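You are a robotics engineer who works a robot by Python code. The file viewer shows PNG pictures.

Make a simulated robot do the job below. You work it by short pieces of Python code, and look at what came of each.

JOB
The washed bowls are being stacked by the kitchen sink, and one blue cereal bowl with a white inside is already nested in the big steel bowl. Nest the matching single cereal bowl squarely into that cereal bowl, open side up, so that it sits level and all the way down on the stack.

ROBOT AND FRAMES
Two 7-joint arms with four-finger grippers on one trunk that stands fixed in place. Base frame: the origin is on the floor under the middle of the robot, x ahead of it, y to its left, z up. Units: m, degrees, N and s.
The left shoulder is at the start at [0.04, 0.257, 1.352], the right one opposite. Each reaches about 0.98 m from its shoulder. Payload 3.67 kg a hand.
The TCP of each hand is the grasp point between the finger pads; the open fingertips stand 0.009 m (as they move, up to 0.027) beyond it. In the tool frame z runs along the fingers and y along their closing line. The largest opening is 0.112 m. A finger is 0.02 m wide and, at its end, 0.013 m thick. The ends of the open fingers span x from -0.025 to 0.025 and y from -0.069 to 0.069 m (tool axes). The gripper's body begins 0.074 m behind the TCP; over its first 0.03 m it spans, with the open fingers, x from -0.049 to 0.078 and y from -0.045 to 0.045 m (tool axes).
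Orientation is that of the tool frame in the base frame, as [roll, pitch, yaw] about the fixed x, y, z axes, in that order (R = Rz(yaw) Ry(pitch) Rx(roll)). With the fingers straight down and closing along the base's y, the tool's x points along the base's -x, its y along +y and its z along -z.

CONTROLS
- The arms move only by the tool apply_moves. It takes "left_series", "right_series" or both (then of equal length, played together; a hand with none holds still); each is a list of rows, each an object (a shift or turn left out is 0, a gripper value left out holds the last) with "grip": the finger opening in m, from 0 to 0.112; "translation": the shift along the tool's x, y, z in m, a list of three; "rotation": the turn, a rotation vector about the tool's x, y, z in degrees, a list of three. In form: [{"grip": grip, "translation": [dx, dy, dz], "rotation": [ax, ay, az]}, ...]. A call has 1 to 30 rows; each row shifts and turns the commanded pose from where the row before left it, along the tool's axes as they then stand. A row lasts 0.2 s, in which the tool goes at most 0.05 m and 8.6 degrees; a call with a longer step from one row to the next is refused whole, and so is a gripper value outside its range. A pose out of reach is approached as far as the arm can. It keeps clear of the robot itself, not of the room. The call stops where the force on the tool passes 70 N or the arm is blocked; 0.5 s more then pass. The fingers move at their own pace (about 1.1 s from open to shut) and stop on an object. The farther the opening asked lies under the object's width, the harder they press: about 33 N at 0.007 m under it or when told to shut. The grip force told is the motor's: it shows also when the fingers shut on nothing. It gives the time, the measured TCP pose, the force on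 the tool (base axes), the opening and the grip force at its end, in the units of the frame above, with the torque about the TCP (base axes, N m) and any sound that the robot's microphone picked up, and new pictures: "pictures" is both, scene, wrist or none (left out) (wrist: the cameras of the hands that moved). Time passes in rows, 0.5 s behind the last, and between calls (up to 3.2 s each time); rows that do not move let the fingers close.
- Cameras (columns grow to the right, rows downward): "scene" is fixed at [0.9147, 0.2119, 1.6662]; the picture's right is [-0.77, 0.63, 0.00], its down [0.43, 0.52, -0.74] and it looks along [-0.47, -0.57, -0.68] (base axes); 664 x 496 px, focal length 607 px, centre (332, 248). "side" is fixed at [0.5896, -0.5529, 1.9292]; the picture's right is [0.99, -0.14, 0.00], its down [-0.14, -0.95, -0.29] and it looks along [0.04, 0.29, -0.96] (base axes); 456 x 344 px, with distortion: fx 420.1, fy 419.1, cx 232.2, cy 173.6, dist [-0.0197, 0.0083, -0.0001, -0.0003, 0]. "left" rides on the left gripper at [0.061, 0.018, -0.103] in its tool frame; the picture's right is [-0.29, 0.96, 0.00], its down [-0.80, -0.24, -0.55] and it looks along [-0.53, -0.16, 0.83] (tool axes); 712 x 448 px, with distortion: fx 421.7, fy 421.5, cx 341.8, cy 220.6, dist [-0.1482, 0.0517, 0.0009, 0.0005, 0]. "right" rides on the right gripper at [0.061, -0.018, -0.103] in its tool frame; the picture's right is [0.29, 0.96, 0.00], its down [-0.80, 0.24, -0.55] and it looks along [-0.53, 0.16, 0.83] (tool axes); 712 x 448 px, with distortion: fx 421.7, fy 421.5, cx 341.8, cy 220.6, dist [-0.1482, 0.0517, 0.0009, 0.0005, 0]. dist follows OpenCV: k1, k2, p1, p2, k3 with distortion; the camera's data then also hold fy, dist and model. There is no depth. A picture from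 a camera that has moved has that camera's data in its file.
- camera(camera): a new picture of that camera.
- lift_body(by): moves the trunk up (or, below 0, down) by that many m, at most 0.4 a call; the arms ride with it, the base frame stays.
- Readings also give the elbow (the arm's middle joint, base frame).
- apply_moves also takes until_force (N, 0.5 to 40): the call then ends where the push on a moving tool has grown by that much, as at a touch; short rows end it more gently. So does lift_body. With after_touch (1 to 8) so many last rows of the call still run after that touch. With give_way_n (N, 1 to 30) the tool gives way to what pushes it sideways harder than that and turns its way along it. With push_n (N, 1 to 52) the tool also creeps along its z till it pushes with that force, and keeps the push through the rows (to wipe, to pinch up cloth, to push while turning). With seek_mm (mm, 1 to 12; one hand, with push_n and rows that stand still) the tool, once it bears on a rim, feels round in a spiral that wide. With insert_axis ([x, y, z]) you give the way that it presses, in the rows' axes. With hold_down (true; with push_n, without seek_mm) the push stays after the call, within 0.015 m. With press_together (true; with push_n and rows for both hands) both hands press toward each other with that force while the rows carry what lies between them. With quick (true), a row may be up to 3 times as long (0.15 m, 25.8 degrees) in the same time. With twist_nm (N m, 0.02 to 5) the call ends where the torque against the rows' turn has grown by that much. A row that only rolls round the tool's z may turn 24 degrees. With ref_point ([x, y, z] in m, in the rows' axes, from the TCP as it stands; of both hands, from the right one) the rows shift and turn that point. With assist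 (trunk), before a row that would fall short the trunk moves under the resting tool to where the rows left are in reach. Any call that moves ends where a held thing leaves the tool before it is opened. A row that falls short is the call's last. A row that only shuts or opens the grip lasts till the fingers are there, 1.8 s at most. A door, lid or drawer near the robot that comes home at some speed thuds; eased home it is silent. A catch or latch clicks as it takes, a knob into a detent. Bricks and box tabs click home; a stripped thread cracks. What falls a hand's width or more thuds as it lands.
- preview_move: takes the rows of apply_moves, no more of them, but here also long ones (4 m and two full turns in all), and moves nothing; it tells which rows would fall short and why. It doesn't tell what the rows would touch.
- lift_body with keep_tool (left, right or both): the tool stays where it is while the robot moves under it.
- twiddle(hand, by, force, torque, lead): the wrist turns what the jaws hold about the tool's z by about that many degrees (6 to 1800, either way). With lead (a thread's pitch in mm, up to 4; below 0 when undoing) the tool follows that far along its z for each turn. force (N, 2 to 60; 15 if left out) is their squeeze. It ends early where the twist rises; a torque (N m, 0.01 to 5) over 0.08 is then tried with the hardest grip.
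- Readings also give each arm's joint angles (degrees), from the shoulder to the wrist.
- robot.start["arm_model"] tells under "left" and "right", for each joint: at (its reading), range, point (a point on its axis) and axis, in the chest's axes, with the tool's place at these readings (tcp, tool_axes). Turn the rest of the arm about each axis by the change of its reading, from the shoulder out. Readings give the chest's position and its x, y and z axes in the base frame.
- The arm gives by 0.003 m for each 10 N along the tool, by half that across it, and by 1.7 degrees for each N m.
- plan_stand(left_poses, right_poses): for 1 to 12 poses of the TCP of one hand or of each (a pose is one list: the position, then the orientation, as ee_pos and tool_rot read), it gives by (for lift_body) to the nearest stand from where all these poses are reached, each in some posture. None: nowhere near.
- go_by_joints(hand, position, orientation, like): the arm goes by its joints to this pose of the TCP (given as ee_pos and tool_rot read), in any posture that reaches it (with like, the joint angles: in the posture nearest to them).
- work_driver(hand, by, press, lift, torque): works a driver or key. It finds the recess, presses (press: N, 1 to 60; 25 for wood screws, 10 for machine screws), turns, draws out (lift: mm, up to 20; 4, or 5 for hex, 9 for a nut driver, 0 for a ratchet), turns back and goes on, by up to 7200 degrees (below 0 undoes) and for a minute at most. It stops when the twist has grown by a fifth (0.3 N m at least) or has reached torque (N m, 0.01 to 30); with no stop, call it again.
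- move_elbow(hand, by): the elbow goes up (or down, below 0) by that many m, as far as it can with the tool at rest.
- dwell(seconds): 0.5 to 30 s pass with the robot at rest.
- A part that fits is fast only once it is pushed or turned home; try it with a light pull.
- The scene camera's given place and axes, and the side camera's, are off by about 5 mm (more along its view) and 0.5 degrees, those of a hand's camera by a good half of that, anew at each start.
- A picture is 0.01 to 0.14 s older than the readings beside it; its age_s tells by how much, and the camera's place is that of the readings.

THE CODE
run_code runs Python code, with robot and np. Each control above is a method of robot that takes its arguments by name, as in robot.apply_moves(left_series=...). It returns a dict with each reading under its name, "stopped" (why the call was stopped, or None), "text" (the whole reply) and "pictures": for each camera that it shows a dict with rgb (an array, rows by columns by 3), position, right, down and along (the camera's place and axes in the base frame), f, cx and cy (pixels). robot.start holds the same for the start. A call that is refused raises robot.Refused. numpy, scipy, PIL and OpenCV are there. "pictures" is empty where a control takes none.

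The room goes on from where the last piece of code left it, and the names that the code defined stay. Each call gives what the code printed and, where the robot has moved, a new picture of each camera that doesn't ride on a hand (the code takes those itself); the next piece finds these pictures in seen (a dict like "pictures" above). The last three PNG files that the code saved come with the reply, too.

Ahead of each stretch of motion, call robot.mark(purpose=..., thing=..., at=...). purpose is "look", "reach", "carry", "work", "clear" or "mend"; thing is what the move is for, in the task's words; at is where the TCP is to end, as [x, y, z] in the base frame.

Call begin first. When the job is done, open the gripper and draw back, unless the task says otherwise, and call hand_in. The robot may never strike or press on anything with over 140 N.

Request:
begin()

```text
The code runs in /workdir/runs/start0.
t: 0.0
left_ee_pos: [0.3469, -0.0616, 1.288]
left_tool_rot: [-180.0, -0.1, -179.9]
left_ft_force: [-0.1, -0.2, -1.0]
left_moment: [-0.01, 0.0, -0.02]
left_gripper_width: 0.112
left_grip_force: 0.0
left_joint angles: [109.4, 18.9, -83.4, 114.3, -68.1, 93.7, -82.7]
left_elbow: [0.3588, 0.3393, 1.4701]
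right_ee_pos: [0.4245, -0.5477, 1.2569]
right_tool_rot: [179.9, -0.2, -180.0]
right_ft_force: [-0.8, -0.5, -0.4]
right_moment: [-0.01, 0.04, 0.02]
right_gripper_width: 0.1118
right_grip_force: 0.1
right_joint angles: [29.2, 105.8, -21.0, 108.3, 105.9, -94.0, 12.2]
right_elbow: [0.0249, -0.5957, 1.4416]
trunk travel left (down, up): [-0.471, 0.042]
chest position: [0.0039, -0.0028, 1.3553]
chest axes: [[1.0, 0.0, -0.0035], [0.0, 1.0, 0.0022], [0.0035, -0.0022, 1.0]]
at 0 s; pictures: scene, side
```

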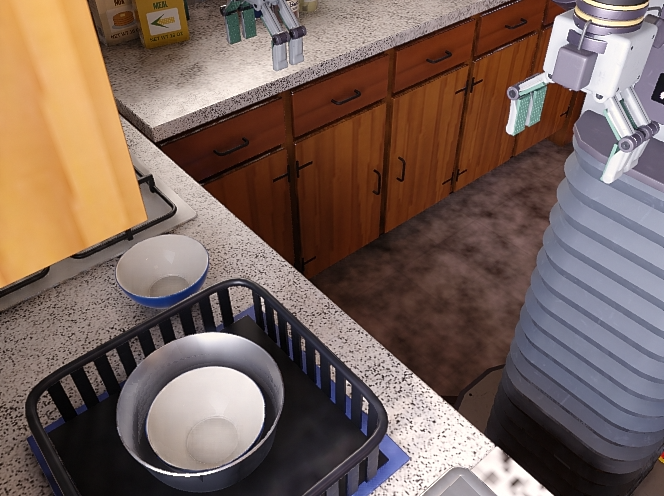

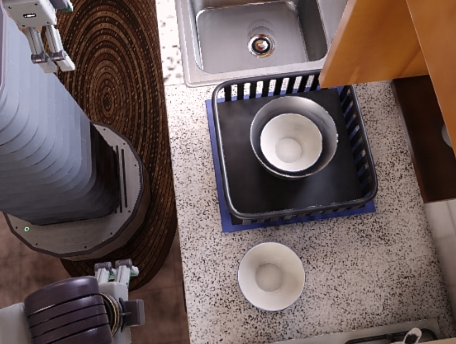

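```python
from PIL import Image
import cv2
s=robot.start
print(s.keys())
for k,v in s['pictures'].items():
    print(k,{a:b for a,b in v.items() if a!='rgb'})
    Image.fromarray(v['rgb']).resize((v['rgb'].shape[1]*2,v['rgb'].shape[0]*2),Image.LANCZOS).save(k+'.png')
print(s['arm_model'])
r=robot.camera(camera='right')
print(r.keys())
v=r['pictures']['right']
print({a:b for a,b in v.items() if a!='rgb'})
Image.fromarray(v['rgb']).save('right.png')
```

```text
dict_keys(['stopped', 'text', 't', 'left_ee_pos', 'left_tool_rot', 'left_ft_force', 'left_moment', 'left_gripper_width', 'left_grip_force', 'left_joint angles', 'left_elbow', 'right_ee_pos', 'right_tool_rot', 'right_ft_force', 'right_moment', 'right_gripper_width', 'right_grip_force', 'right_joint angles', 'right_elbow', 'trunk travel left (down, up)', 'chest position', 'chest axes', 'pictures', 'arm_model'])
scene {'position': array([0.9147, 0.2119, 1.6662]), 'right': array([-0.7734,  0.6339,  0.    ]), 'down': array([ 0.429 ,  0.5234, -0.7362]), 'along': array([-0.4667, -0.5694, -0.6767]), 'f': 606.6, 'cx': 332.0, 'cy': 248.0, 'age_s': 0.055}
right {'position': array([ 0.3644, -0.565 ,  1.3596]), 'right': array([-0.2875,  0.9578,  0.0015]), 'down': array([0.7981, 0.2387, 0.5533]), 'along': array([ 0.5296,  0.1602, -0.833 ]), 'f': 421.7, 'cx': 341.8, 'cy': 220.6, 'fy': 421.5, 'dist': array([-0.1482,  0.0517,  0.0009,  0.0005,  0.    ]), 'model': 'radial', 'age_s': 0.048}
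left {'position': array([ 0.2856, -0.0431,  1.3912]), 'right': array([2.885e-01, 9.575e-01, 8.000e-04]), 'down': array([ 0.7979, -0.2408,  0.5526]), 'along': array([ 0.5293, -0.1588, -0.8334]), 'f': 421.7, 'cx': 341.8, 'cy': 220.6, 'fy': 421.5, 'dist': array([-0.1482,  0.0517,  0.0009,  0.0005,  0.    ]), 'model': 'radial', 'age_s': 0.05}
side {'position': array([ 0.5896, -0.5529,  1.9292]), 'right': array([ 0.9899, -0.1419,  0.    ]), 'down': array([-0.1356, -0.9458, -0.295 ]), 'along': array([ 0.0418,  0.292 , -0.9555]), 'f': 420.1, 'cx': 232.2, 'cy': 173.6, 'fy': 419.1, 'dist': array([-0.0197,  0.0083, -0.0001, -0.0003,  0.    ]), 'model': 'radial', 'age_s': 0.043}
{'left': {'at': [109.39, 18.87, -83.41, 114.3, -68.09, 93.75, -82.74], 'range': [[-66.0, 170.0], [-23.0, 147.0], [-147.0, 147.0], [2.0, 144.0], [-164.0, 164.0], [-115.0, 115.0], [-172.0, 172.0]], 'point': [[0.0353, 0.1841, -0.0034], [0.0353, 0.2596, -0.0035], [0.1293, 0.2937, 0.0298], [0.3572, 0.3431, 0.1148], [0.3709, 0.2136, 0.1357], [0.3366, -0.0552, 0.1543], [0.3369, -0.0554, 0.0993]], 'axis': [[0.0, -1.0, 0.0022], [-0.3353, 0.0021, 0.9421], [-0.8915, -0.3242, -0.3165], [0.3681, -0.1107, -0.9232], [0.1261, 0.9897, -0.0684], [0.992, -0.126, 0.0064], [-0.0059, 0.0038, 1.0]], 'slides': [False, False, False, False, False, False, False], 'tcp': [0.3379, -0.0561, -0.0672], 'tool_axes': [[-1.0, -0.0004, -0.0059], [-0.0003, 1.0, -0.0038], [0.0059, -0.0038, -1.0]]}, 'right': {'at': [29.2, 105.79, -20.97, 108.34, 105.91, -94.03, 12.18], 'range': [[-66.0, 170.0], [-23.0, 147.0], [-147.0, 147.0], [2.0, 144.0], [-164.0, 164.0], [-115.0, 115.0], [-172.0, 172.0]], 'point': [[0.0353, -0.1781, -0.0026], [0.0353, -0.2535, -0.0024], [0.0212, -0.3549, 0.0228], [0.0201, -0.5947, 0.0868], [0.1507, -0.5983, 0.1054], [0.4155,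 -0.5411, 0.1258], [0.4158, -0.5412, 0.0708]], 'axis': [[0.0, -1.0, 0.0022], [-0.8712, -0.0011, -0.4909], [-0.1336, -0.9617, 0.2393], [-0.1292, 0.2563, 0.9579], [0.9747, 0.2105, 0.0752], [0.2108, -0.9775, 0.0038], [0.0056, -0.0027, -1.0]], 'slides': [False, False, False, False, False, False, False], 'tcp': [0.4167, -0.5417, -0.0957], 'tool_axes': [[-1.0, 0.0002, -0.0056], [0.0002, 1.0, -0.0027], [0.0056, -0.0027, -1.0]]}}
dict_keys(['stopped', 'text', 'taken', 'pictures'])
{'position': array([ 0.3644, -0.565 ,  1.3596]), 'right': array([-0.2875,  0.9578,  0.0015]), 'down': array([0.7981, 0.2387, 0.5533]), 'along': array([ 0.5296,  0.1602, -0.833 ]), 'f': 421.7, 'cx': 341.8, 'cy': 220.6, 'fy': 421.5, 'dist': array([-0.1482,  0.0517,  0.0009,  0.0005,  0.    ]), 'model': 'radial', 'age_s': 0.048}
at 0 s; pictures: left.png, side.png, right.png
```

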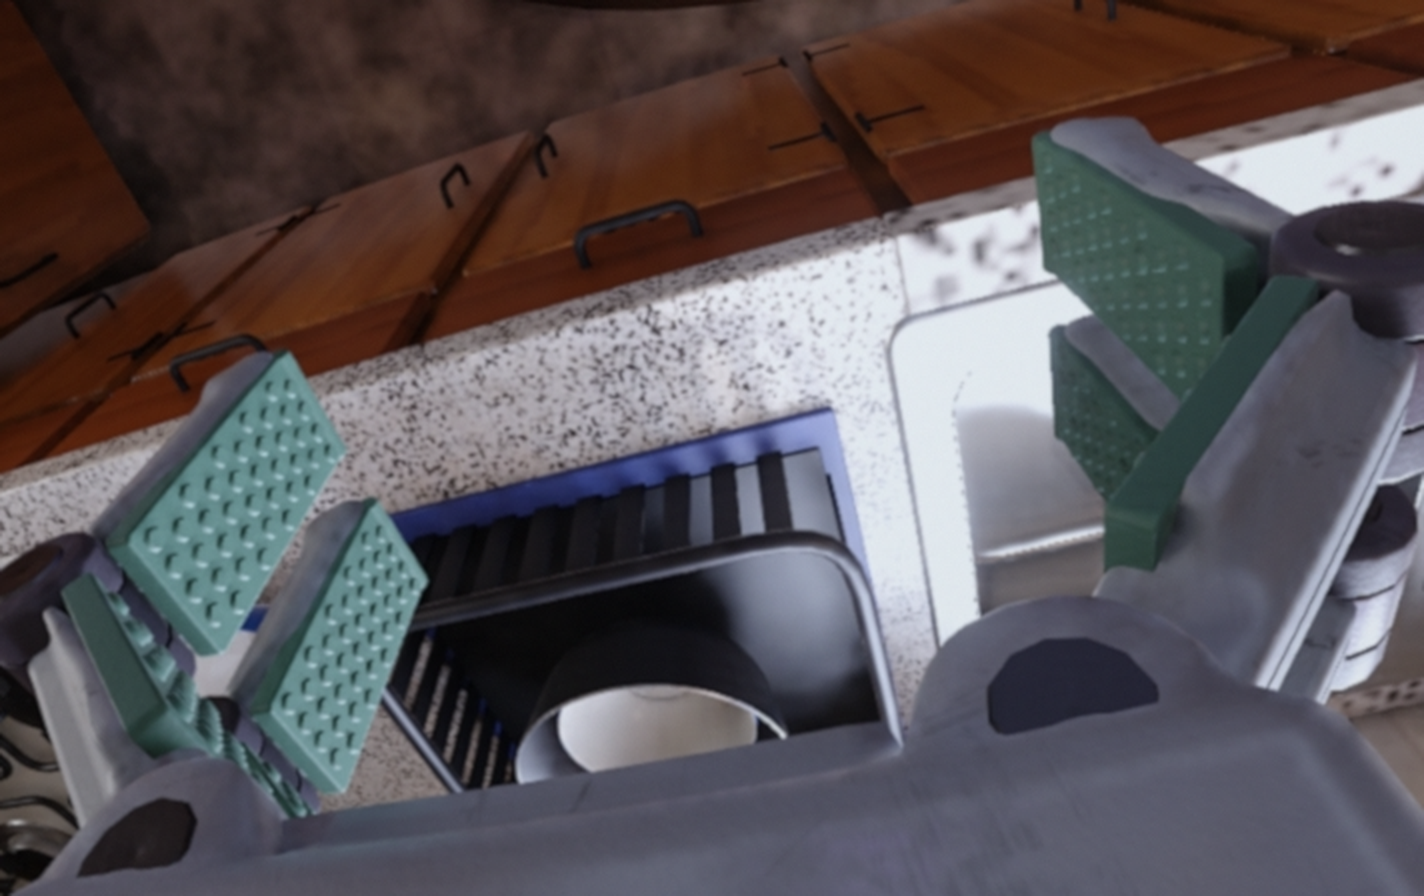

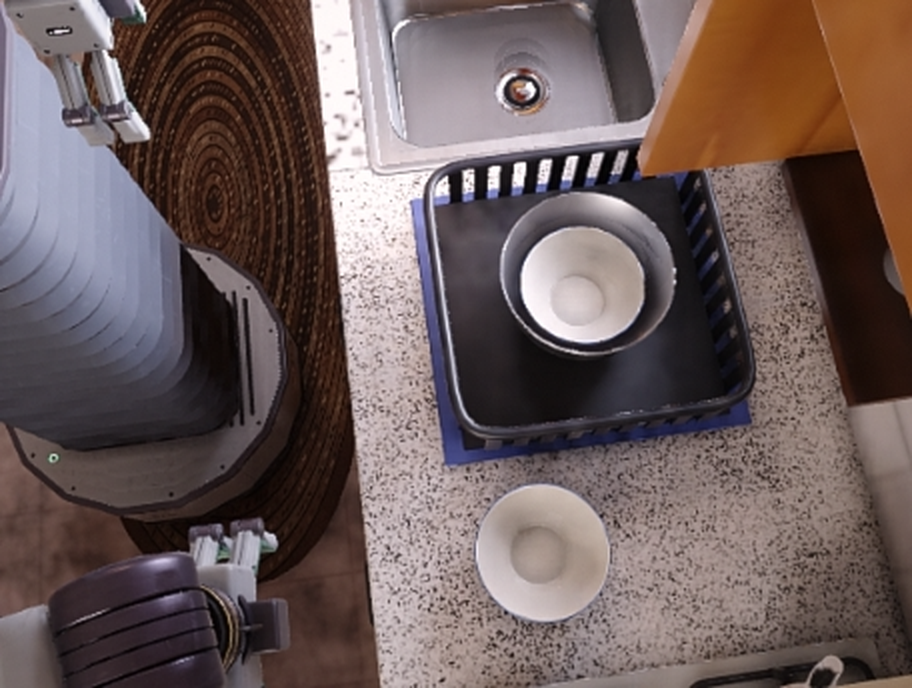

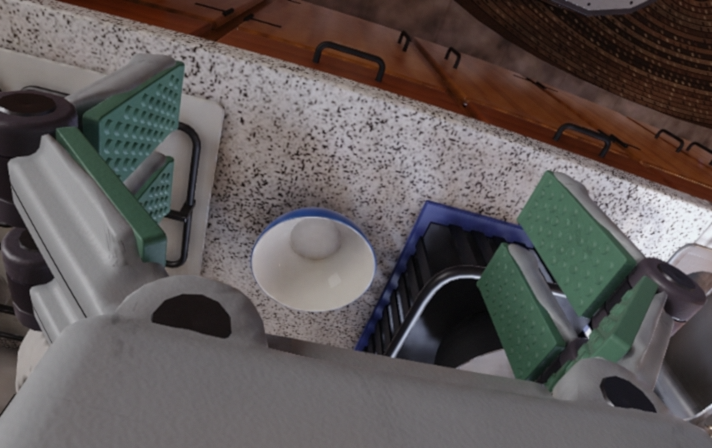

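```python
P0=s['pictures']
def crop(v,box,z,name):
    im=Image.fromarray(v['rgb']).crop(box); im=im.resize((im.width*z,im.height*z),Image.BICUBIC); im.save(name)
crop(P0['scene'],(95,215,315,496),4,'a.png')
crop(P0['side'],(220,80,360,325),5,'b.png')
crop(P0['right'],(230,190,400,330),6,'c.png')
```

```text
at 0 s; pictures: a.png, b.png, c.png
```

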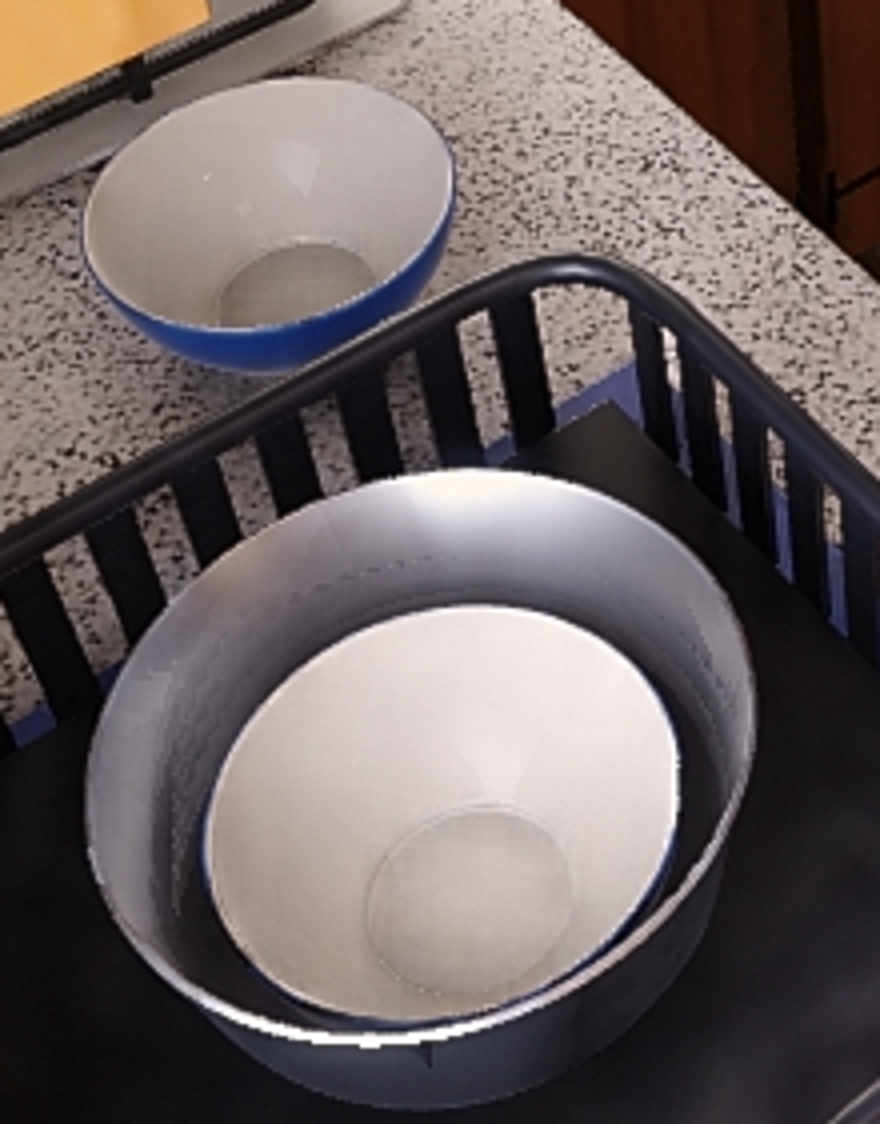

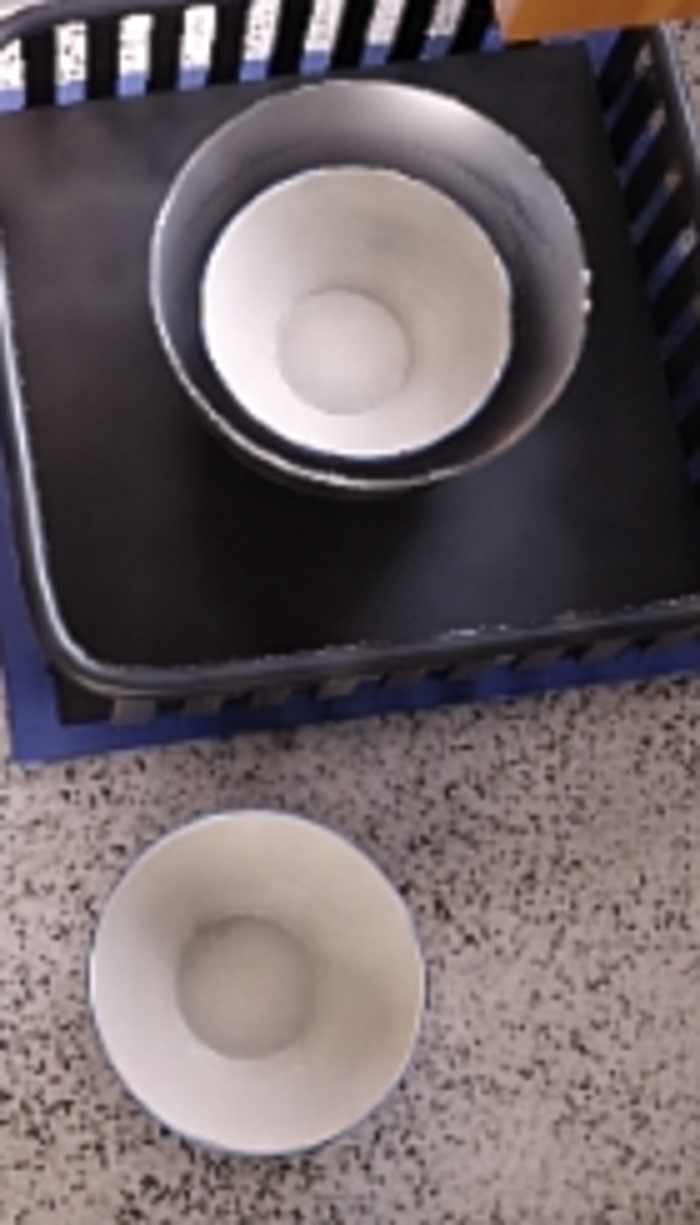

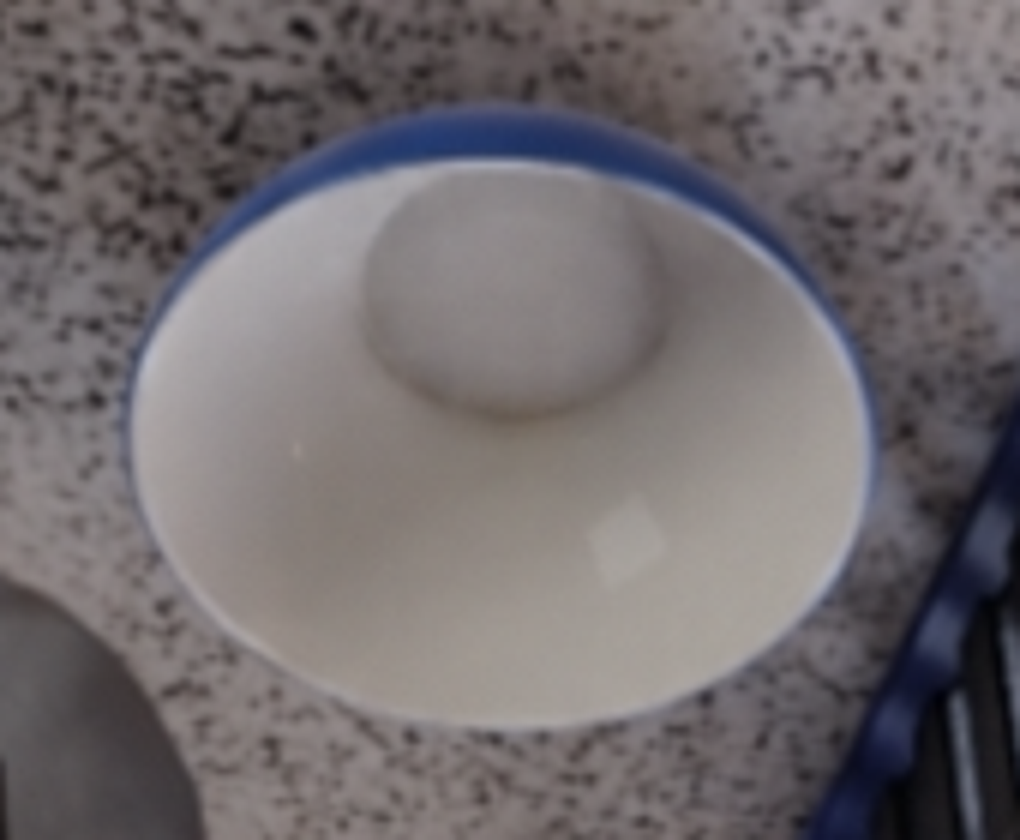

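```python
from scipy.optimize import least_squares
from scipy.spatial.transform import Rotation as Rot
def Kd(v):
    K=np.array([[v['f'],0,v['cx']],[0,v.get('fy',v['f']),v['cy']],[0,0,1.]]); d=np.array(v.get('dist',np.zeros(5)),float); return K,d
def Rc(v):
    R=np.array([v['right'],v['down'],v['along']]); u,_,w=np.linalg.svd(R); return u@w
def proj(v,P):
    K,d=Kd(v); Q=(np.atleast_2d(P)-v['position'])@Rc(v).T
    return cv2.projectPoints(Q.reshape(-1,1,3),np.zeros(3),np.zeros(3),K,d)[0].reshape(-1,2)
def rays(v,px):
    K,d=Kd(v); n=cv2.undistortPointsIter(np.array(px,float).reshape(-1,1,2),K,d,None,None,(3,50,1e-9)).reshape(-1,2)
    D=np.c_[n,np.ones(len(n))]@Rc(v); return D/np.linalg.norm(D,axis=1)[:,None]
def onz(v,px,z):
    D=rays(v,px); t=(z-v['position'][2])/D[:,2]; return v['position']+D*t[:,None]
def un(p,o,z): return np.array(p,float)/z+np.array(o)-0.5
def circ(p,n=720):
    a=np.linspace(0,2*np.pi,n,endpoint=False); C=np.c_[p[3]*np.cos(a),p[3]*np.sin(a),0*a]
    if len(p)>4: C=Rot.from_rotvec([p[4],p[5],0]).apply(C)
    return C+p[:3]
def cres(p,obs):
    out=[]
    for v,px in obs:
        c=proj(v,circ(p)); 
        for q in px:
            i=np.argmin(((c-q)**2).sum(1)); t=c[(i+1)%len(c)]-c[i-1]; t/=np.linalg.norm(t); e=q-c[i]; out.append(t[0]*e[1]-t[1]*e[0])
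    return np.array(out)
def cfit(obs,p0):
    r=least_squares(cres,p0,args=(obs,),diff_step=None,x_scale=0.01); return r.x,np.sqrt(np.mean(r.fun**2))
sc,sd,rt,lf=P0['scene'],P0['side'],P0['right'],P0['left']
A=lambda p:(sc,un(p,(95,215),4)); B=lambda p:(sd,un(p,(220,80),5)); C=lambda p:(rt,un(p,(230,190),6)); L=lambda p:(lf,un(p,(0,0),2))
O={}
O['srim']=[A([(84,225),(100,180),(150,127),(220,90),(300,77),(380,91),(435,127),(453,175),(440,225),(390,280),(320,315),(240,332),(160,320),(105,285)]),B([(90,980),(130,860),(255,810),(380,865),(424,985),(380,1100),(260,1154),(135,1100)]),C([(133,430),(160,320),(260,220),(380,172),(500,158),(640,180),(770,255),(850,350),(871,450),(835,570),(720,675),(520,728),(330,695),(190,585)])]
O['sbot']=[A([(218,305),(240,267),(300,241),(350,250),(373,275)]),B([(178,985),(247,914),(318,985),(247,1058)]),C([(362,295),(400,385),(510,420),(620,385),(665,295),(630,205),(400,205)])]
O['trim']=[A([(205,850),(220,775),(280,685),(370,625),(480,603),(580,623),(650,680),(679,770),(665,850),(610,935),(520,995),(410,1019),(310,1000),(235,940)]),B([(201,310),(245,205),(355,167),(470,215),(513,315),(470,415),(360,457),(245,415)]),L([(557,720),(570,755),(757,725)])]
O['tbot']=[A([(366,905),(390,845),(480,806),(550,830),(575,885),(545,960),(460,997),(390,970)]),B([(277,350),(343,287),(411,350),(343,414)])]
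O['steel']=[A([(87,810),(110,690),(200,575),(330,497),(470,467),(600,490),(700,570),(755,700),(735,810),(650,925),(520,1010),(370,1042),(230,1010),(120,920)]),B([(153,280),(215,135),(365,79),(520,140),(587,290),(520,430),(375,484),(215,415)]),L([(517,770),(560,708),(650,686),(740,703),(788,738)])]
F={}
for k,o in O.items():
    p0=np.array([.68,-.5,.95,.07]) if k[0]=='s' and k!='steel' else np.array([.78,-.2,.95,.07])
    p,e=cfit(o,p0); F[k]=p; print(k,p.round(4),round(e,2))
    p2,e=cfit(o,np.r_[p,0.001,0.001]); print('   tilt',p2[:4].round(4),np.degrees(p2[4:]).round(1),round(e,2))
    if len(o)==3:
        for i in range(3):
            p3,e=cfit([o[j] for j in range(3) if j!=i],p); print('   w/o',i,p3.round(4),round(e,2))
```

```text
srim [ 0.6789 -0.5066  0.9816  0.0727] 1.18
   tilt [ 0.6788 -0.5066  0.9816  0.0728] [-0.5  0.5] 1.15
   w/o 0 [ 0.6826 -0.5049  0.9748  0.0733] 0.67
   w/o 1 [ 0.6783 -0.5065  0.9818  0.0724] 1.13
   w/o 2 [ 0.6808 -0.5067  0.9842  0.0733] 0.39
sbot [ 0.6799 -0.5063  0.9234  0.0333] 0.91
   tilt [ 0.6802 -0.5058  0.9222  0.0334] [-6.7 -1.5] 0.7
   w/o 0 [ 0.6833 -0.5052  0.9172  0.0336] 0.67
   w/o 1 [ 0.6792 -0.5062  0.9239  0.0333] 0.83
   w/o 2 [ 0.6812 -0.5066  0.9268  0.0325] 0.42
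trim [ 0.7729 -0.2097  1.0039  0.0732] 1.08
   tilt [ 0.773  -0.2097  1.0042  0.0734] [1.2 0.8] 1.04
   w/o 0 [ 0.7779 -0.2108  1.001   0.0741] 0.78
   w/o 1 [ 0.7718 -0.2107  1.0018  0.0733] 0.37
   w/o 2 [ 0.7732 -0.2091  1.005   0.0731] 1.08
tbot [ 0.774  -0.2074  0.9479  0.0341] 1.16
   tilt [ 0.774  -0.2074  0.9479  0.0338] [-2.3 -0.6] 1.14
steel [ 0.7735 -0.2093  1.0424  0.0988] 1.23
   tilt [ 0.7735 -0.209   1.0432  0.0987] [-0.3 -1. ] 1.18
   w/o 0 [ 0.7792 -0.2092  1.038   0.1   ] 0.84
   w/o 1 [ 0.7726 -0.2098  1.0416  0.0988] 0.56
   w/o 2 [ 0.7742 -0.2081  1.0451  0.0983] 1.17
at 0 s; pictures: none, as the robot has not moved
```

```python
def avg(cam,n=6):
    vs=[robot.camera(camera=cam)['pictures'][cam] for i in range(n)]
    v=dict(vs[-1]); v['rgb']=np.mean([x['rgb'].astype(float) for x in vs],0).round().astype(np.uint8); return v
P1={c:avg(c) for c in ['scene','side','left','right']}
crop(P1['scene'],(490,0,664,200),5,'a.png')
crop(P1['scene'],(200,0,340,90),6,'b.png')
crop(P1['right'],(0,0,712,448),2,'c.png')
```

```text
at 0 s; pictures: a.png, b.png, c.png
```

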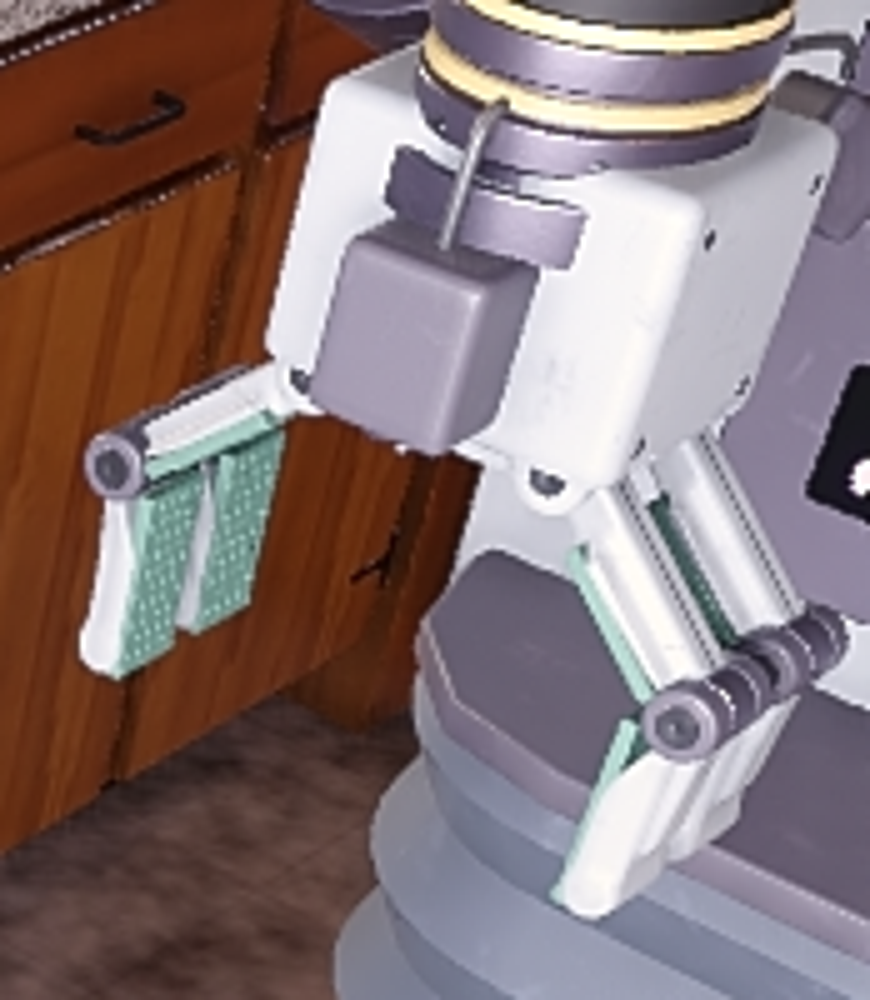

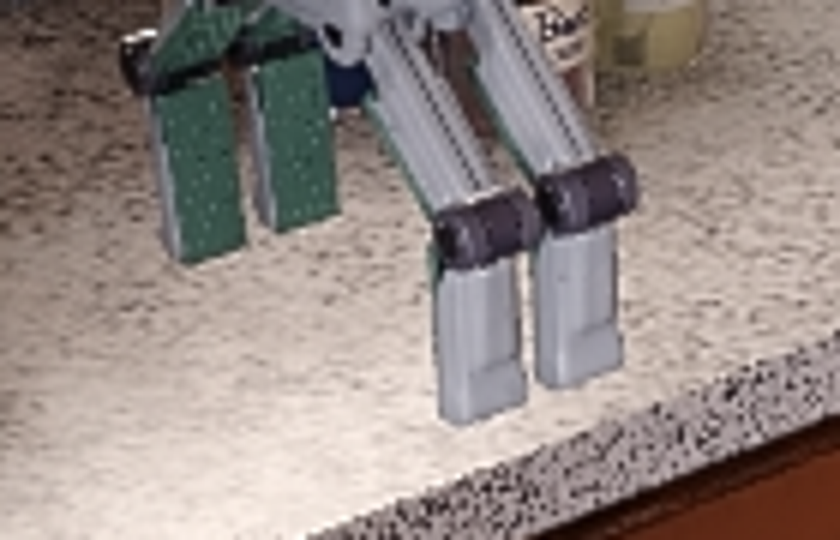

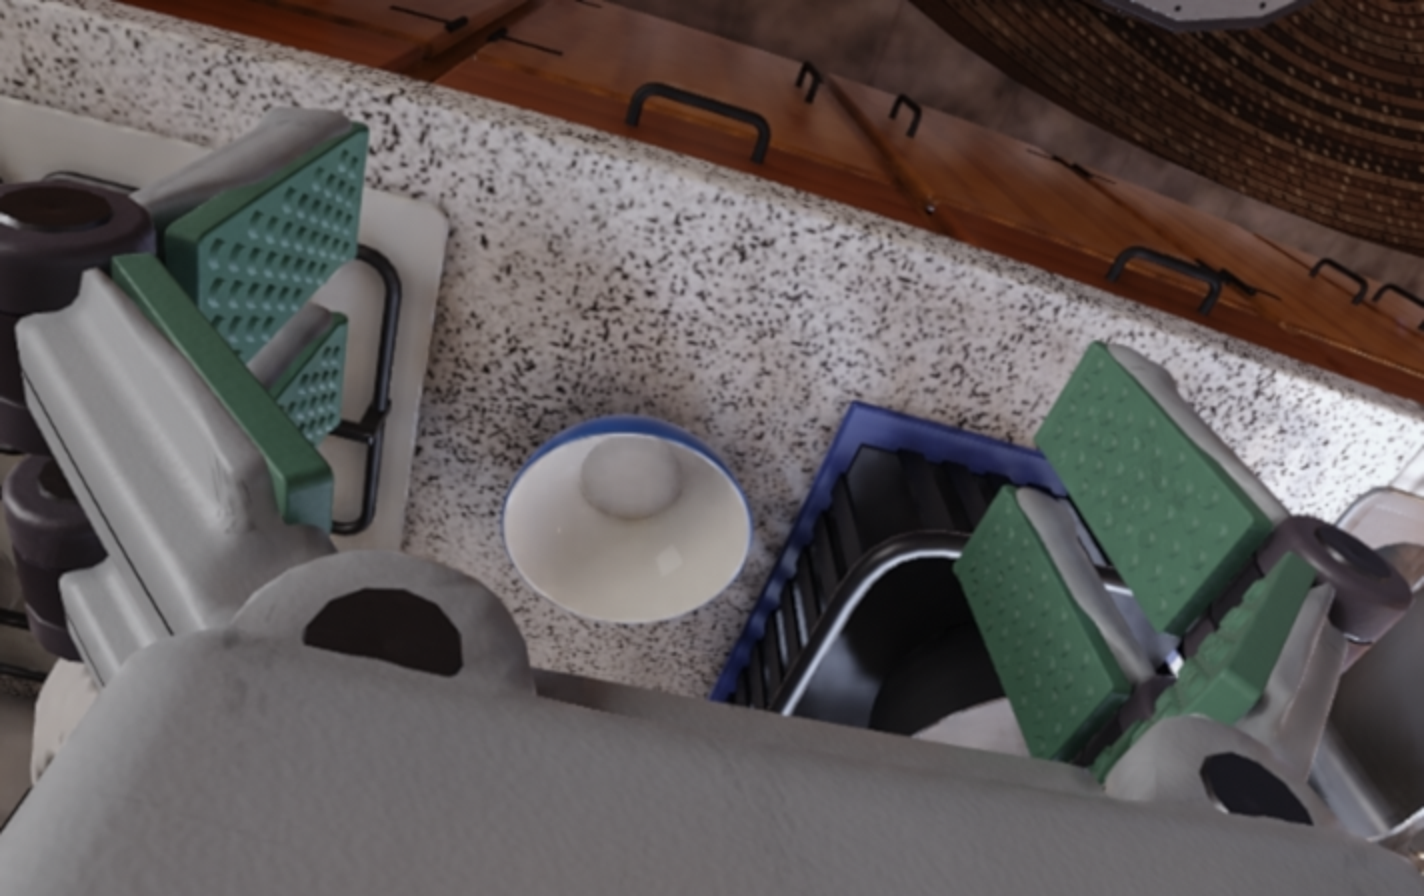

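```python
def tri(obs):
    Am=np.zeros((3,3));b=np.zeros(3);Ls=[]
    for v,px in obs:
        d=rays(v,[px])[0];M=np.eye(3)-np.outer(d,d);Am+=M;b+=M@v['position'];Ls.append((M,v['position']))
    X=np.linalg.solve(Am,b); return X.round(4),[round(float(np.linalg.norm(M@(X-o))),4) for M,o in Ls]
print('door corner',tri([(sc,(147,222)),(sd,(320.5,88))]))
print('mat corner',tri([(sd,(222,232)),(rt,(426.5,201)),(sc,(254,305))]))
print('mat corner',tri([(sd,(222,232)),(rt,(426.5,201))]))
print('mat corner2',tri([(sd,(205.5,100)),(lf,(416,204)),(sc,(410,459))]))
print('rack floor corner',tri([(sc,(247,315)),(sd,(232,224.5)),(rt,(430,222))]))
def Rt(rpy): return Rot.from_euler('xyz',rpy,degrees=True).as_matrix()
R0=Rt(s['right_tool_rot']);p0=np.array(s['right_ee_pos'])
def toolpt(v,px,axis,val,R=R0,p=p0):
    o=R.T@(v['position']-p); d=rays(v,px)@R; t=(val-o[axis])/d[:,axis]; return (o+d*t[:,None]).round(4)
print(toolpt(rt,un([(1095,343),(1035,440),(1250,530),(1165,635),(1005,487),(955,568),(1110,692)],(0,0),2),1,0.056))
print(toolpt(rt,un([(367,127),(358,255),(195,240),(347,318),(340,420)],(0,0),2),1,-0.056))
print('knuckle',toolpt(rt,un([(1338,550),(55,205),(385,635),(1255,795),(1410,590),(1280,525)],(0,0),2),0,0.026))
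for z in [1.3,1.35,1.4,1.45]:
    print(z,onz(sc,[(147,222),(0,287)],z).round(3).tolist(),onz(sd,[(320.5,88),(428,75),(455,150)],z).round(3).tolist())
```

```text
door corner (array([ 0.7791, -0.2325,  1.3031]), [0.0052, 0.0052])
mat corner (array([ 0.5878, -0.3887,  0.9203]), [0.0016, 0.0013, 0.0009])
mat corner (array([ 0.5888, -0.3871,  0.9154]), [0.0007, 0.0007])
mat corner2 (array([ 0.5874, -0.032 ,  0.924 ]), [0.0053, 0.0017, 0.0042])
rack floor corner (array([ 0.6124, -0.3743,  0.9253]), [0.0015, 0.0025, 0.0015])
[[ 0.0258  0.056   0.0049]
 [ 0.0078  0.056   0.0052]
 [ 0.0256  0.056  -0.0377]
 [ 0.0095  0.056  -0.038 ]
 [-0.002   0.056   0.0054]
 [-0.0201  0.056   0.0051]
 [-0.0015  0.056  -0.0374]]
[[ 0.0187 -0.056   0.0283]
 [-0.0044 -0.056   0.0312]
 [ 0.0204 -0.056  -0.0257]
 [-0.0154 -0.056   0.0284]
 [-0.038  -0.056   0.0295]]
knuckle [[ 0.026   0.0687 -0.0375]
 [ 0.026  -0.0631 -0.0364]
 [ 0.026  -0.0227 -0.0732]
 [ 0.026   0.0319 -0.0733]
 [ 0.026   0.0756 -0.042 ]
 [ 0.026   0.0615 -0.0355]]
1.3 [[0.773, -0.234, 1.3], [0.907, -0.235, 1.3]] [[0.785, -0.233, 1.3], [0.972, -0.234, 1.3], [0.977, -0.372, 1.3]]
1.35 [[0.793, -0.173, 1.35], [0.908, -0.174, 1.35]] [[0.769, -0.258, 1.35], [0.941, -0.259, 1.35], [0.946, -0.386, 1.35]]
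1.4 [[0.812, -0.112, 1.4], [0.909, -0.113, 1.4]] [[0.754, -0.284, 1.4], [0.911, -0.285, 1.4], [0.915, -0.401, 1.4]]
1.45 [[0.831, -0.051, 1.45], [0.91, -0.052, 1.45]] [[0.738, -0.309, 1.45], [0.88, -0.31, 1.45], [0.884, -0.415, 1.45]]
at 0 s; pictures: none, as the robot has not moved
```

```python
crop(P1['side'],(290,0,456,230),4,'a.png')
crop(P1['scene'],(108,225,218,315),9,'b.png')
crop(P1['right'],(240,195,390,320),7,'c.png')
print('door corner',tri([(sc,(147,222)),(sd,(319.5,77))]))
def envelope(v,px,c):
    D=rays(v,px); out=[]
    dz=np.arange(0,0.066,0.005)
    rr=np.array([np.linalg.norm(onz(v,px,c[2]-d)[:,:2]-c[:2],axis=1) for d in dz])
    return dz,rr
np.set_printoptions(linewidth=200,suppress=True)
for (v,rim),(_,sil) in [(O['srim'][0],A([(100,290),(130,325),(170,353),(220,369),(270,372),(410,305),(440,262)])),(O['srim'][2],C([(200,255),(280,182),(380,125),(500,102),(620,122),(720,182),(800,265)]))]:
    r=least_squares(lambda q:cres(np.r_[q,0.073],[(v,rim)]),F['srim'][:3],x_scale=.01); c=r.x; print(c.round(4),r.fun.std())
    dz,rr=envelope(v,sil,c); print(np.c_[dz,rr,rr.min(1)].round(4))
```

```text
door corner (array([ 0.7808, -0.2185,  1.3136]), [0.0026, 0.0026])
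[ 0.6805 -0.5068  0.984 ] 0.2452745944844786
[[0.     0.0759 0.0804 0.087  0.0927 0.0961 0.0891 0.0826 0.0759]
 [0.005  0.0746 0.0776 0.0832 0.0882 0.0914 0.0848 0.0792 0.0746]
 [0.01   0.0736 0.075  0.0795 0.0838 0.0866 0.0806 0.076  0.0736]
 [0.015  0.0731 0.0728 0.0759 0.0794 0.0819 0.0765 0.073  0.0728]
 [0.02   0.0729 0.0708 0.0726 0.0751 0.0772 0.0725 0.0703 0.0703]
 [0.025  0.0731 0.0692 0.0694 0.0709 0.0725 0.0687 0.0678 0.0678]
 [0.03   0.0737 0.0679 0.0664 0.0668 0.0678 0.065  0.0657 0.065 ]
 [0.035  0.0747 0.067  0.0637 0.0629 0.0632 0.0615 0.0639 0.0615]
 [0.04   0.0761 0.0665 0.0613 0.059  0.0585 0.0582 0.0624 0.0582]
 [0.045  0.0778 0.0664 0.0593 0.0553 0.054  0.0551 0.0614 0.054 ]
 [0.05   0.0798 0.0667 0.0576 0.0518 0.0495 0.0523 0.0607 0.0495]
 [0.055  0.0822 0.0673 0.0563 0.0486 0.045  0.0499 0.0605 0.045 ]
 [0.06   0.0848 0.0684 0.0554 0.0457 0.0406 0.0479 0.0607 0.0406]
 [0.065  0.0876 0.0699 0.055  0.0431 0.0364 0.0463 0.0614 0.0364]]
[ 0.6826 -0.5045  0.9747] 0.3862117434480181
[[0.     0.0748 0.0775 0.082  0.0847 0.0841 0.0798 0.0756 0.0748]
 [0.005  0.0733 0.0751 0.0792 0.0817 0.081  0.0771 0.0736 0.0733]
 [0.01   0.0719 0.0728 0.0763 0.0786 0.078  0.0744 0.0717 0.0717]
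 [0.015  0.0707 0.0706 0.0734 0.0755 0.075  0.0718 0.07   0.07  ]
 [0.02   0.0697 0.0685 0.0706 0.0724 0.072  0.0692 0.0684 0.0684]
 [0.025  0.0689 0.0665 0.0679 0.0693 0.069  0.0668 0.0669 0.0665]
 [0.03   0.0683 0.0646 0.0651 0.0662 0.066  0.0644 0.0656 0.0644]
 [0.035  0.0679 0.0629 0.0624 0.0631 0.0631 0.062  0.0645 0.062 ]
 [0.04   0.0677 0.0613 0.0598 0.06   0.0601 0.0598 0.0636 0.0598]
 [0.045  0.0676 0.0598 0.0572 0.0569 0.0572 0.0577 0.0628 0.0569]
 [0.05   0.0678 0.0585 0.0547 0.0539 0.0543 0.0556 0.0623 0.0539]
 [0.055  0.0682 0.0574 0.0523 0.0508 0.0514 0.0538 0.0619 0.0508]
 [0.06   0.0688 0.0565 0.05   0.0477 0.0486 0.052  0.0618 0.0477]
 [0.065  0.0695 0.0558 0.0478 0.0446 0.0458 0.0504 0.0618 0.0446]]
at 0 s; pictures: a.png, b.png, c.png
```

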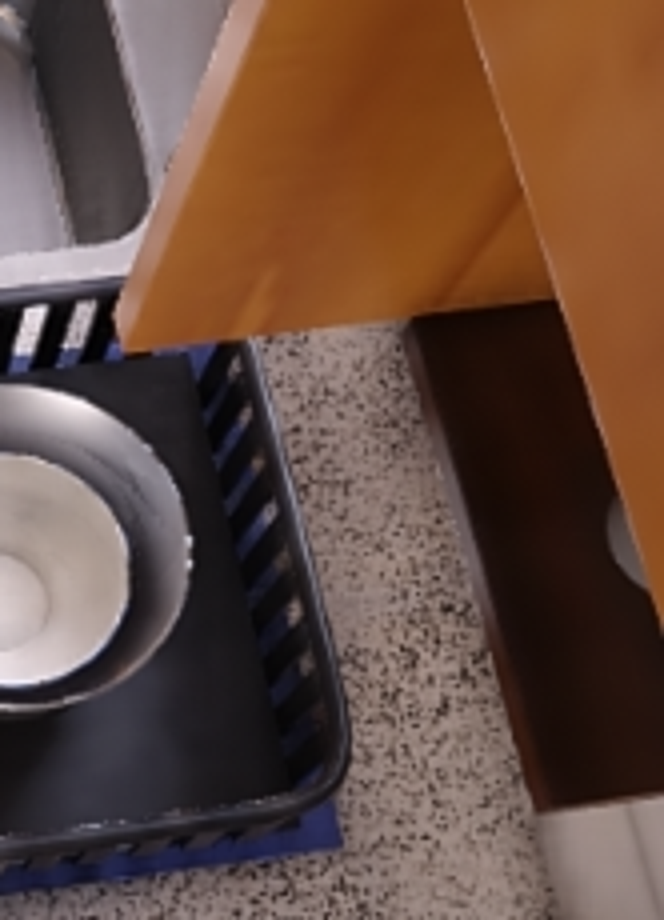

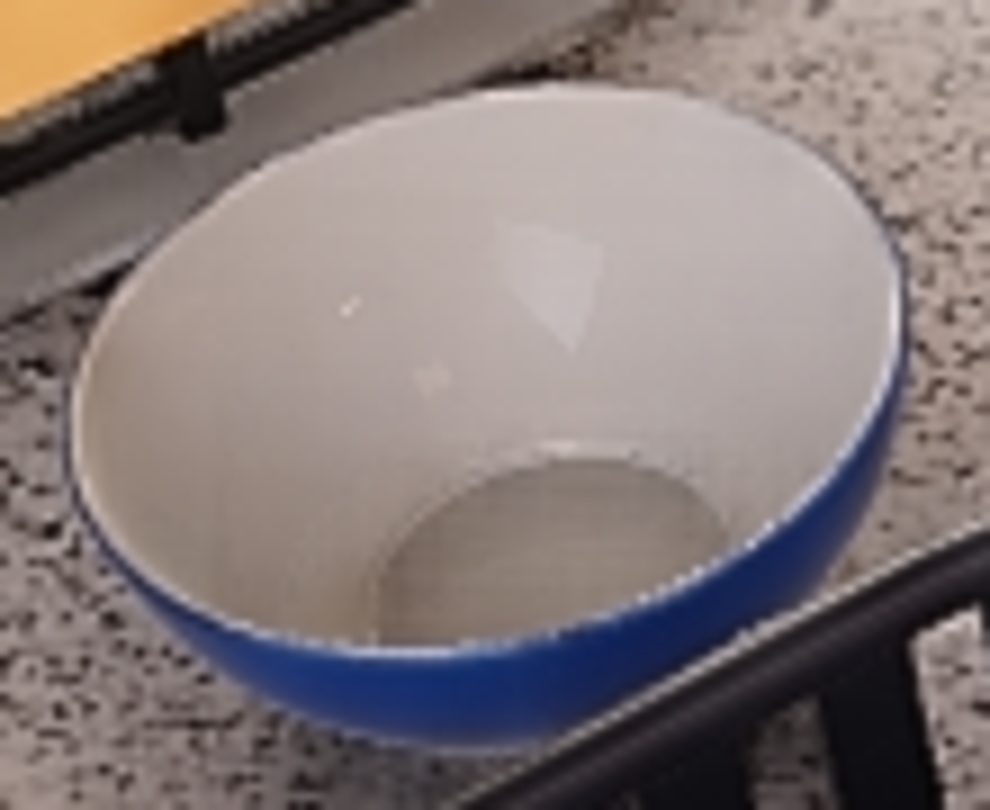

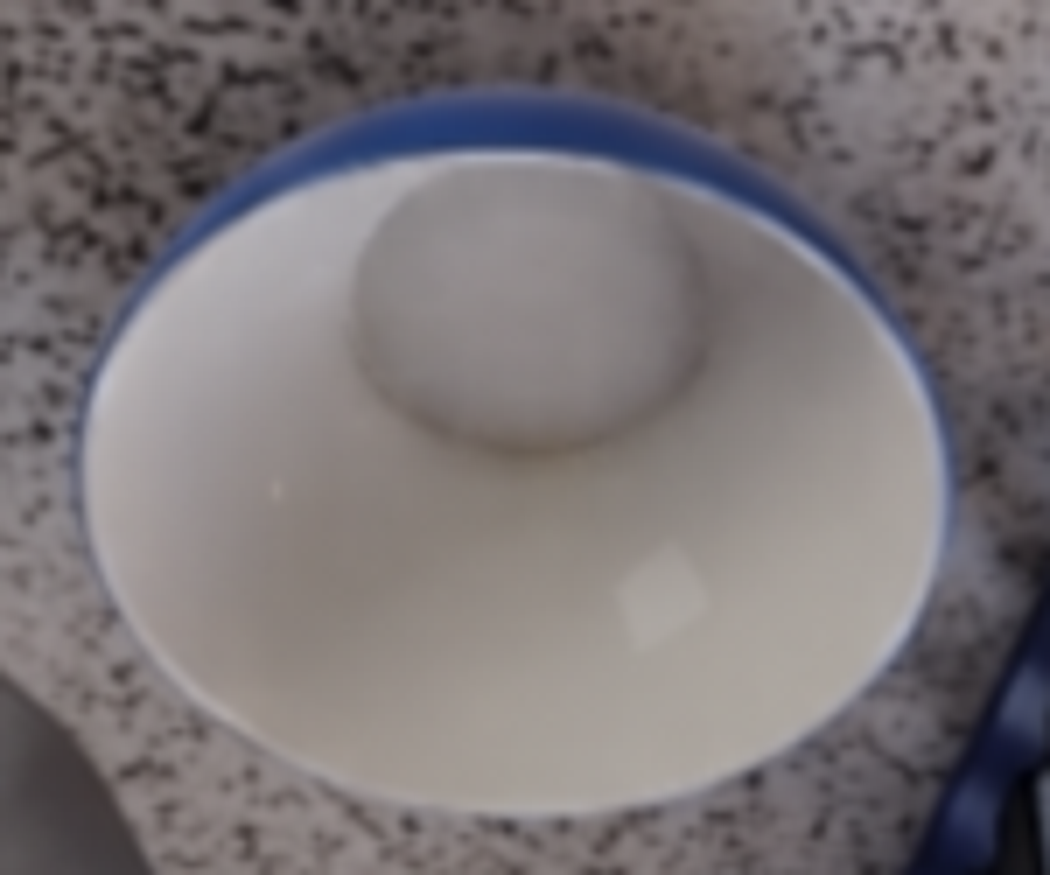

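```python
crop(P1['right'],(60,40,200,230),6,'a.png')
crop(P1['right'],(465,160,655,390),5,'b.png')
```

```text
at 0 s; pictures: a.png, b.png
```

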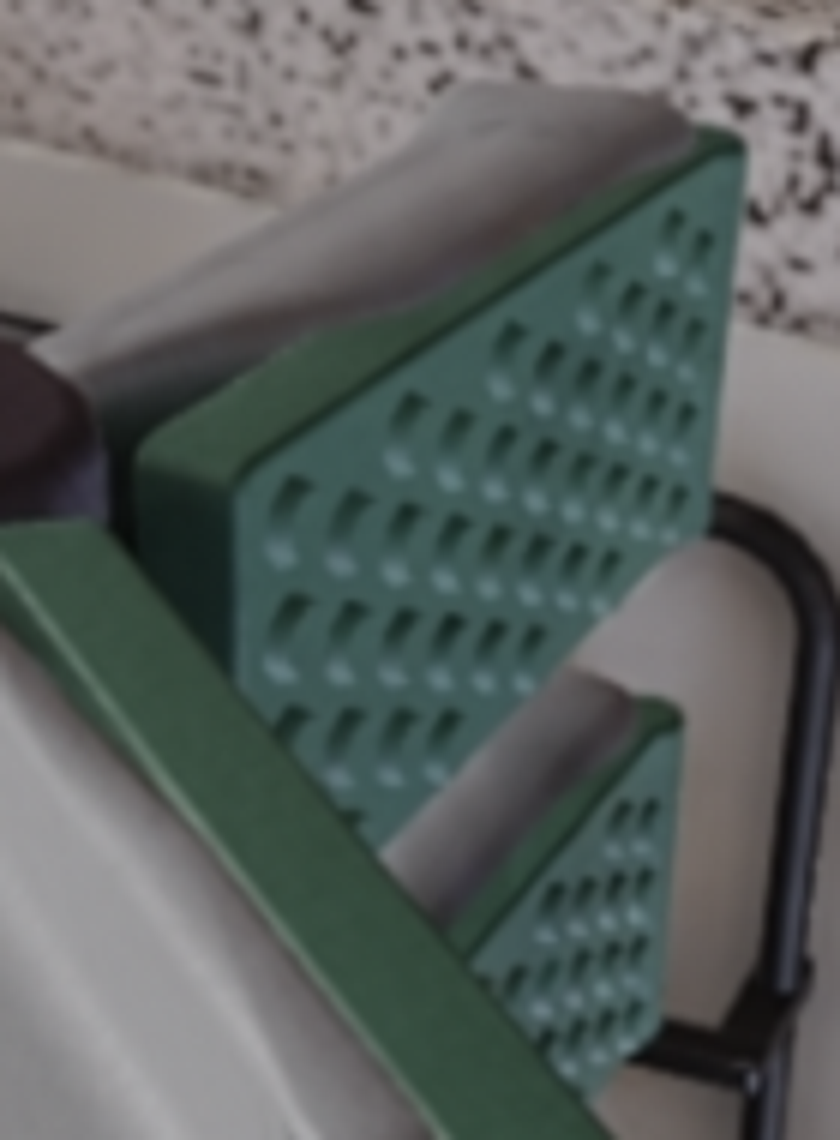

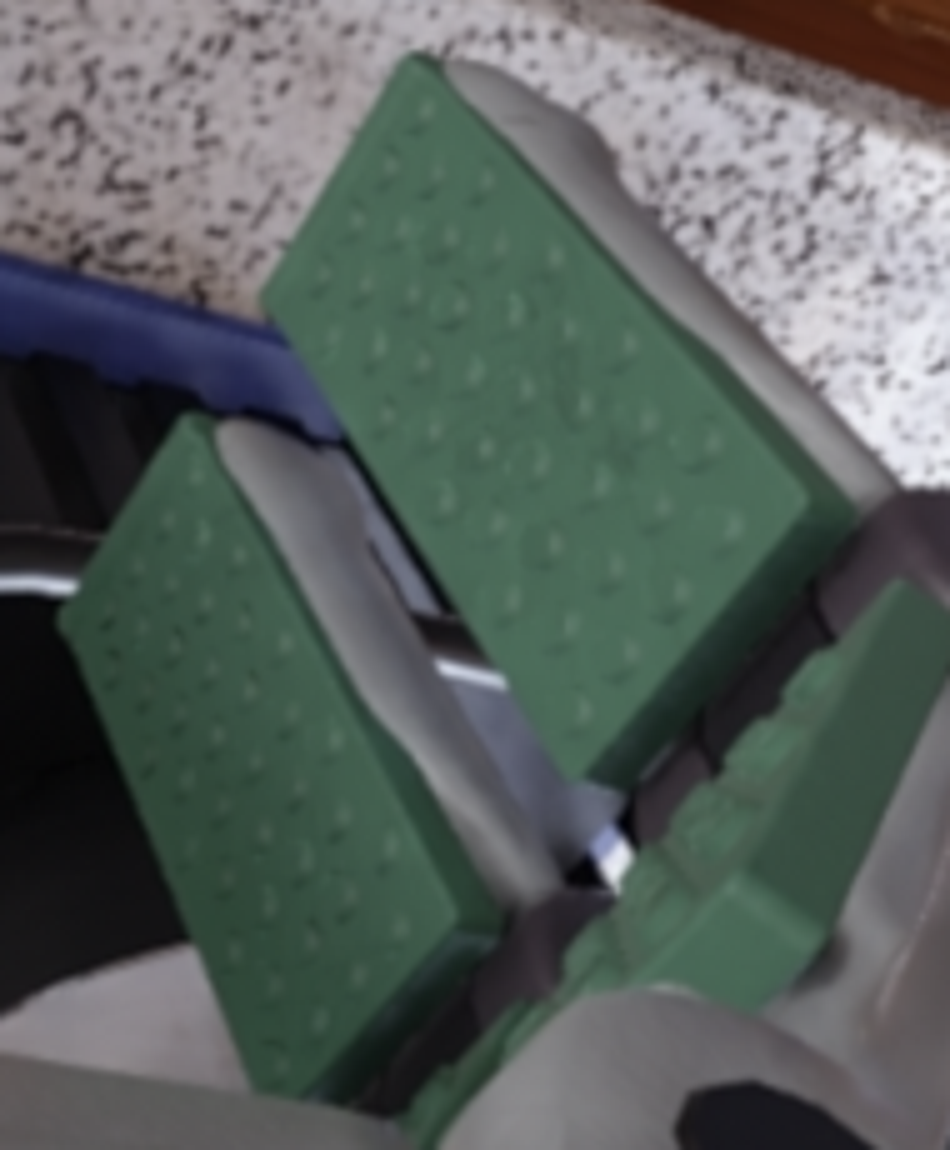

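```python
padpx=np.r_[un([(748,143),(712,533),(685,715),(660,1035),(232,482)],(60,40),6),un([(410,50),(260,298),(187,411),(56,618),(812,503),(575,785),(458,922)],(465,160),5)]
def padpts(zt,zb,w=0.0565,xo=.025,xi=.005):
    return np.array([[xo,-w,zt],[xi,-w,zt],[-xi,-w,zt],[-xo,-w,zt],[xo,-w,zb],[xo,w,zt],[xi,w,zt],[-xi,w,zt],[-xo,w,zt],[xo,w,zb],[xi,w,zb],[-xi,w,zb]])
def adj(v,q):
    # q: shift and turn in camera axes
    R=Rc(v); w=dict(v); w['position']=v['position']+R.T@q[:3]; R2=Rot.from_rotvec(q[3:6]).as_matrix()@R
    w['right'],w['down'],w['along']=R2; return w
names={id(sc):0,id(sd):1,id(rt):2,id(lf):3}
sig=np.array([[.004,.004,.007,.007,.007,.007]]*2+[[.0025,.0025,.004,.004,.004,.004]]*2)
def res(x):
    q=x[:24].reshape(4,6); cams=[adj(v,q[i]) for i,v in enumerate([sc,sd,rt,lf])]
    cs,ct,R,dep,rb,zs,Rs,zt,zb,xo,xi=x[24:27],x[27:30],*x[30:39]
    ob=lambda k:[(cams[names[id(v)]],px) for v,px in O[k]]
    out=[(q/sig).ravel(),cres(np.r_[cs,R],ob('srim'))/.5,cres(np.r_[ct,R],ob('trim'))/.5,cres(np.r_[cs-[0,0,dep],rb],ob('sbot'))/.8,cres(np.r_[ct-[0,0,dep],rb],ob('tbot'))/.8,cres(np.r_[x[39:41],zs,Rs],ob('steel'))/.5,
      (proj(cams[2],padpts(zt,zb,xo=xo,xi=xi)@R0.T+p0)-padpx).ravel()/1.5,[(zt-.009)/.001,(xo-.025)/.0005,(xi-.005)/.001]]
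    return np.concatenate(out)
x0=np.r_[np.zeros(24),F['srim'][:3],F['trim'][:3],.073,.058,.033,1.042,.099,.009,-.03,.025,.005,F['steel'][:2]]
r=least_squares(res,x0,x_scale=.005); X=r.x
Q=X[:24].reshape(4,6); print(np.c_[Q[:,:3]*1000,np.degrees(Q[:,3:])].round(2)); print(X[24:].round(4), np.sqrt(np.mean(r.fun**2)))
print(np.sqrt(np.diag(np.linalg.inv(r.jac.T@r.jac)))[24:].round(4)); print(r.fun[-27:].round(1))
```

```text
[[-1.77  2.86  0.34  0.3  -0.02 -0.36]
 [ 1.8   0.67  5.81  0.26  0.2   0.6 ]
 [-4.5   1.   -5.16 -0.28 -0.04 -0.26]
 [ 0.1  -0.12  3.09 -0.05 -0.07 -0.04]]
[ 0.6828 -0.5094  0.9746  0.7763 -0.2111  0.9948  0.0736  0.0595  0.0341  1.0355  0.099   0.0089 -0.0373  0.0251  0.0052  0.777  -0.21  ] 0.776560009275759
[0.0018 0.0011 0.0025 0.0023 0.0017 0.0026 0.0004 0.0008 0.0003 0.0024 0.0005 0.0009 0.001  0.0002 0.0002 0.0023 0.0017]
[-0.9 -0.8 -1.6 -0.4 -0.5 -0.2 -0.6 -0.9  2.2  1.1  0.2 -1.2  0.3 -0.7  0.3  0.2  0.9 -0.1  0.1 -0.6 -1.   1.5 -0.5  1.1 -0.1  0.1  0.2]
at 0 s; pictures: none, as the robot has not moved
```

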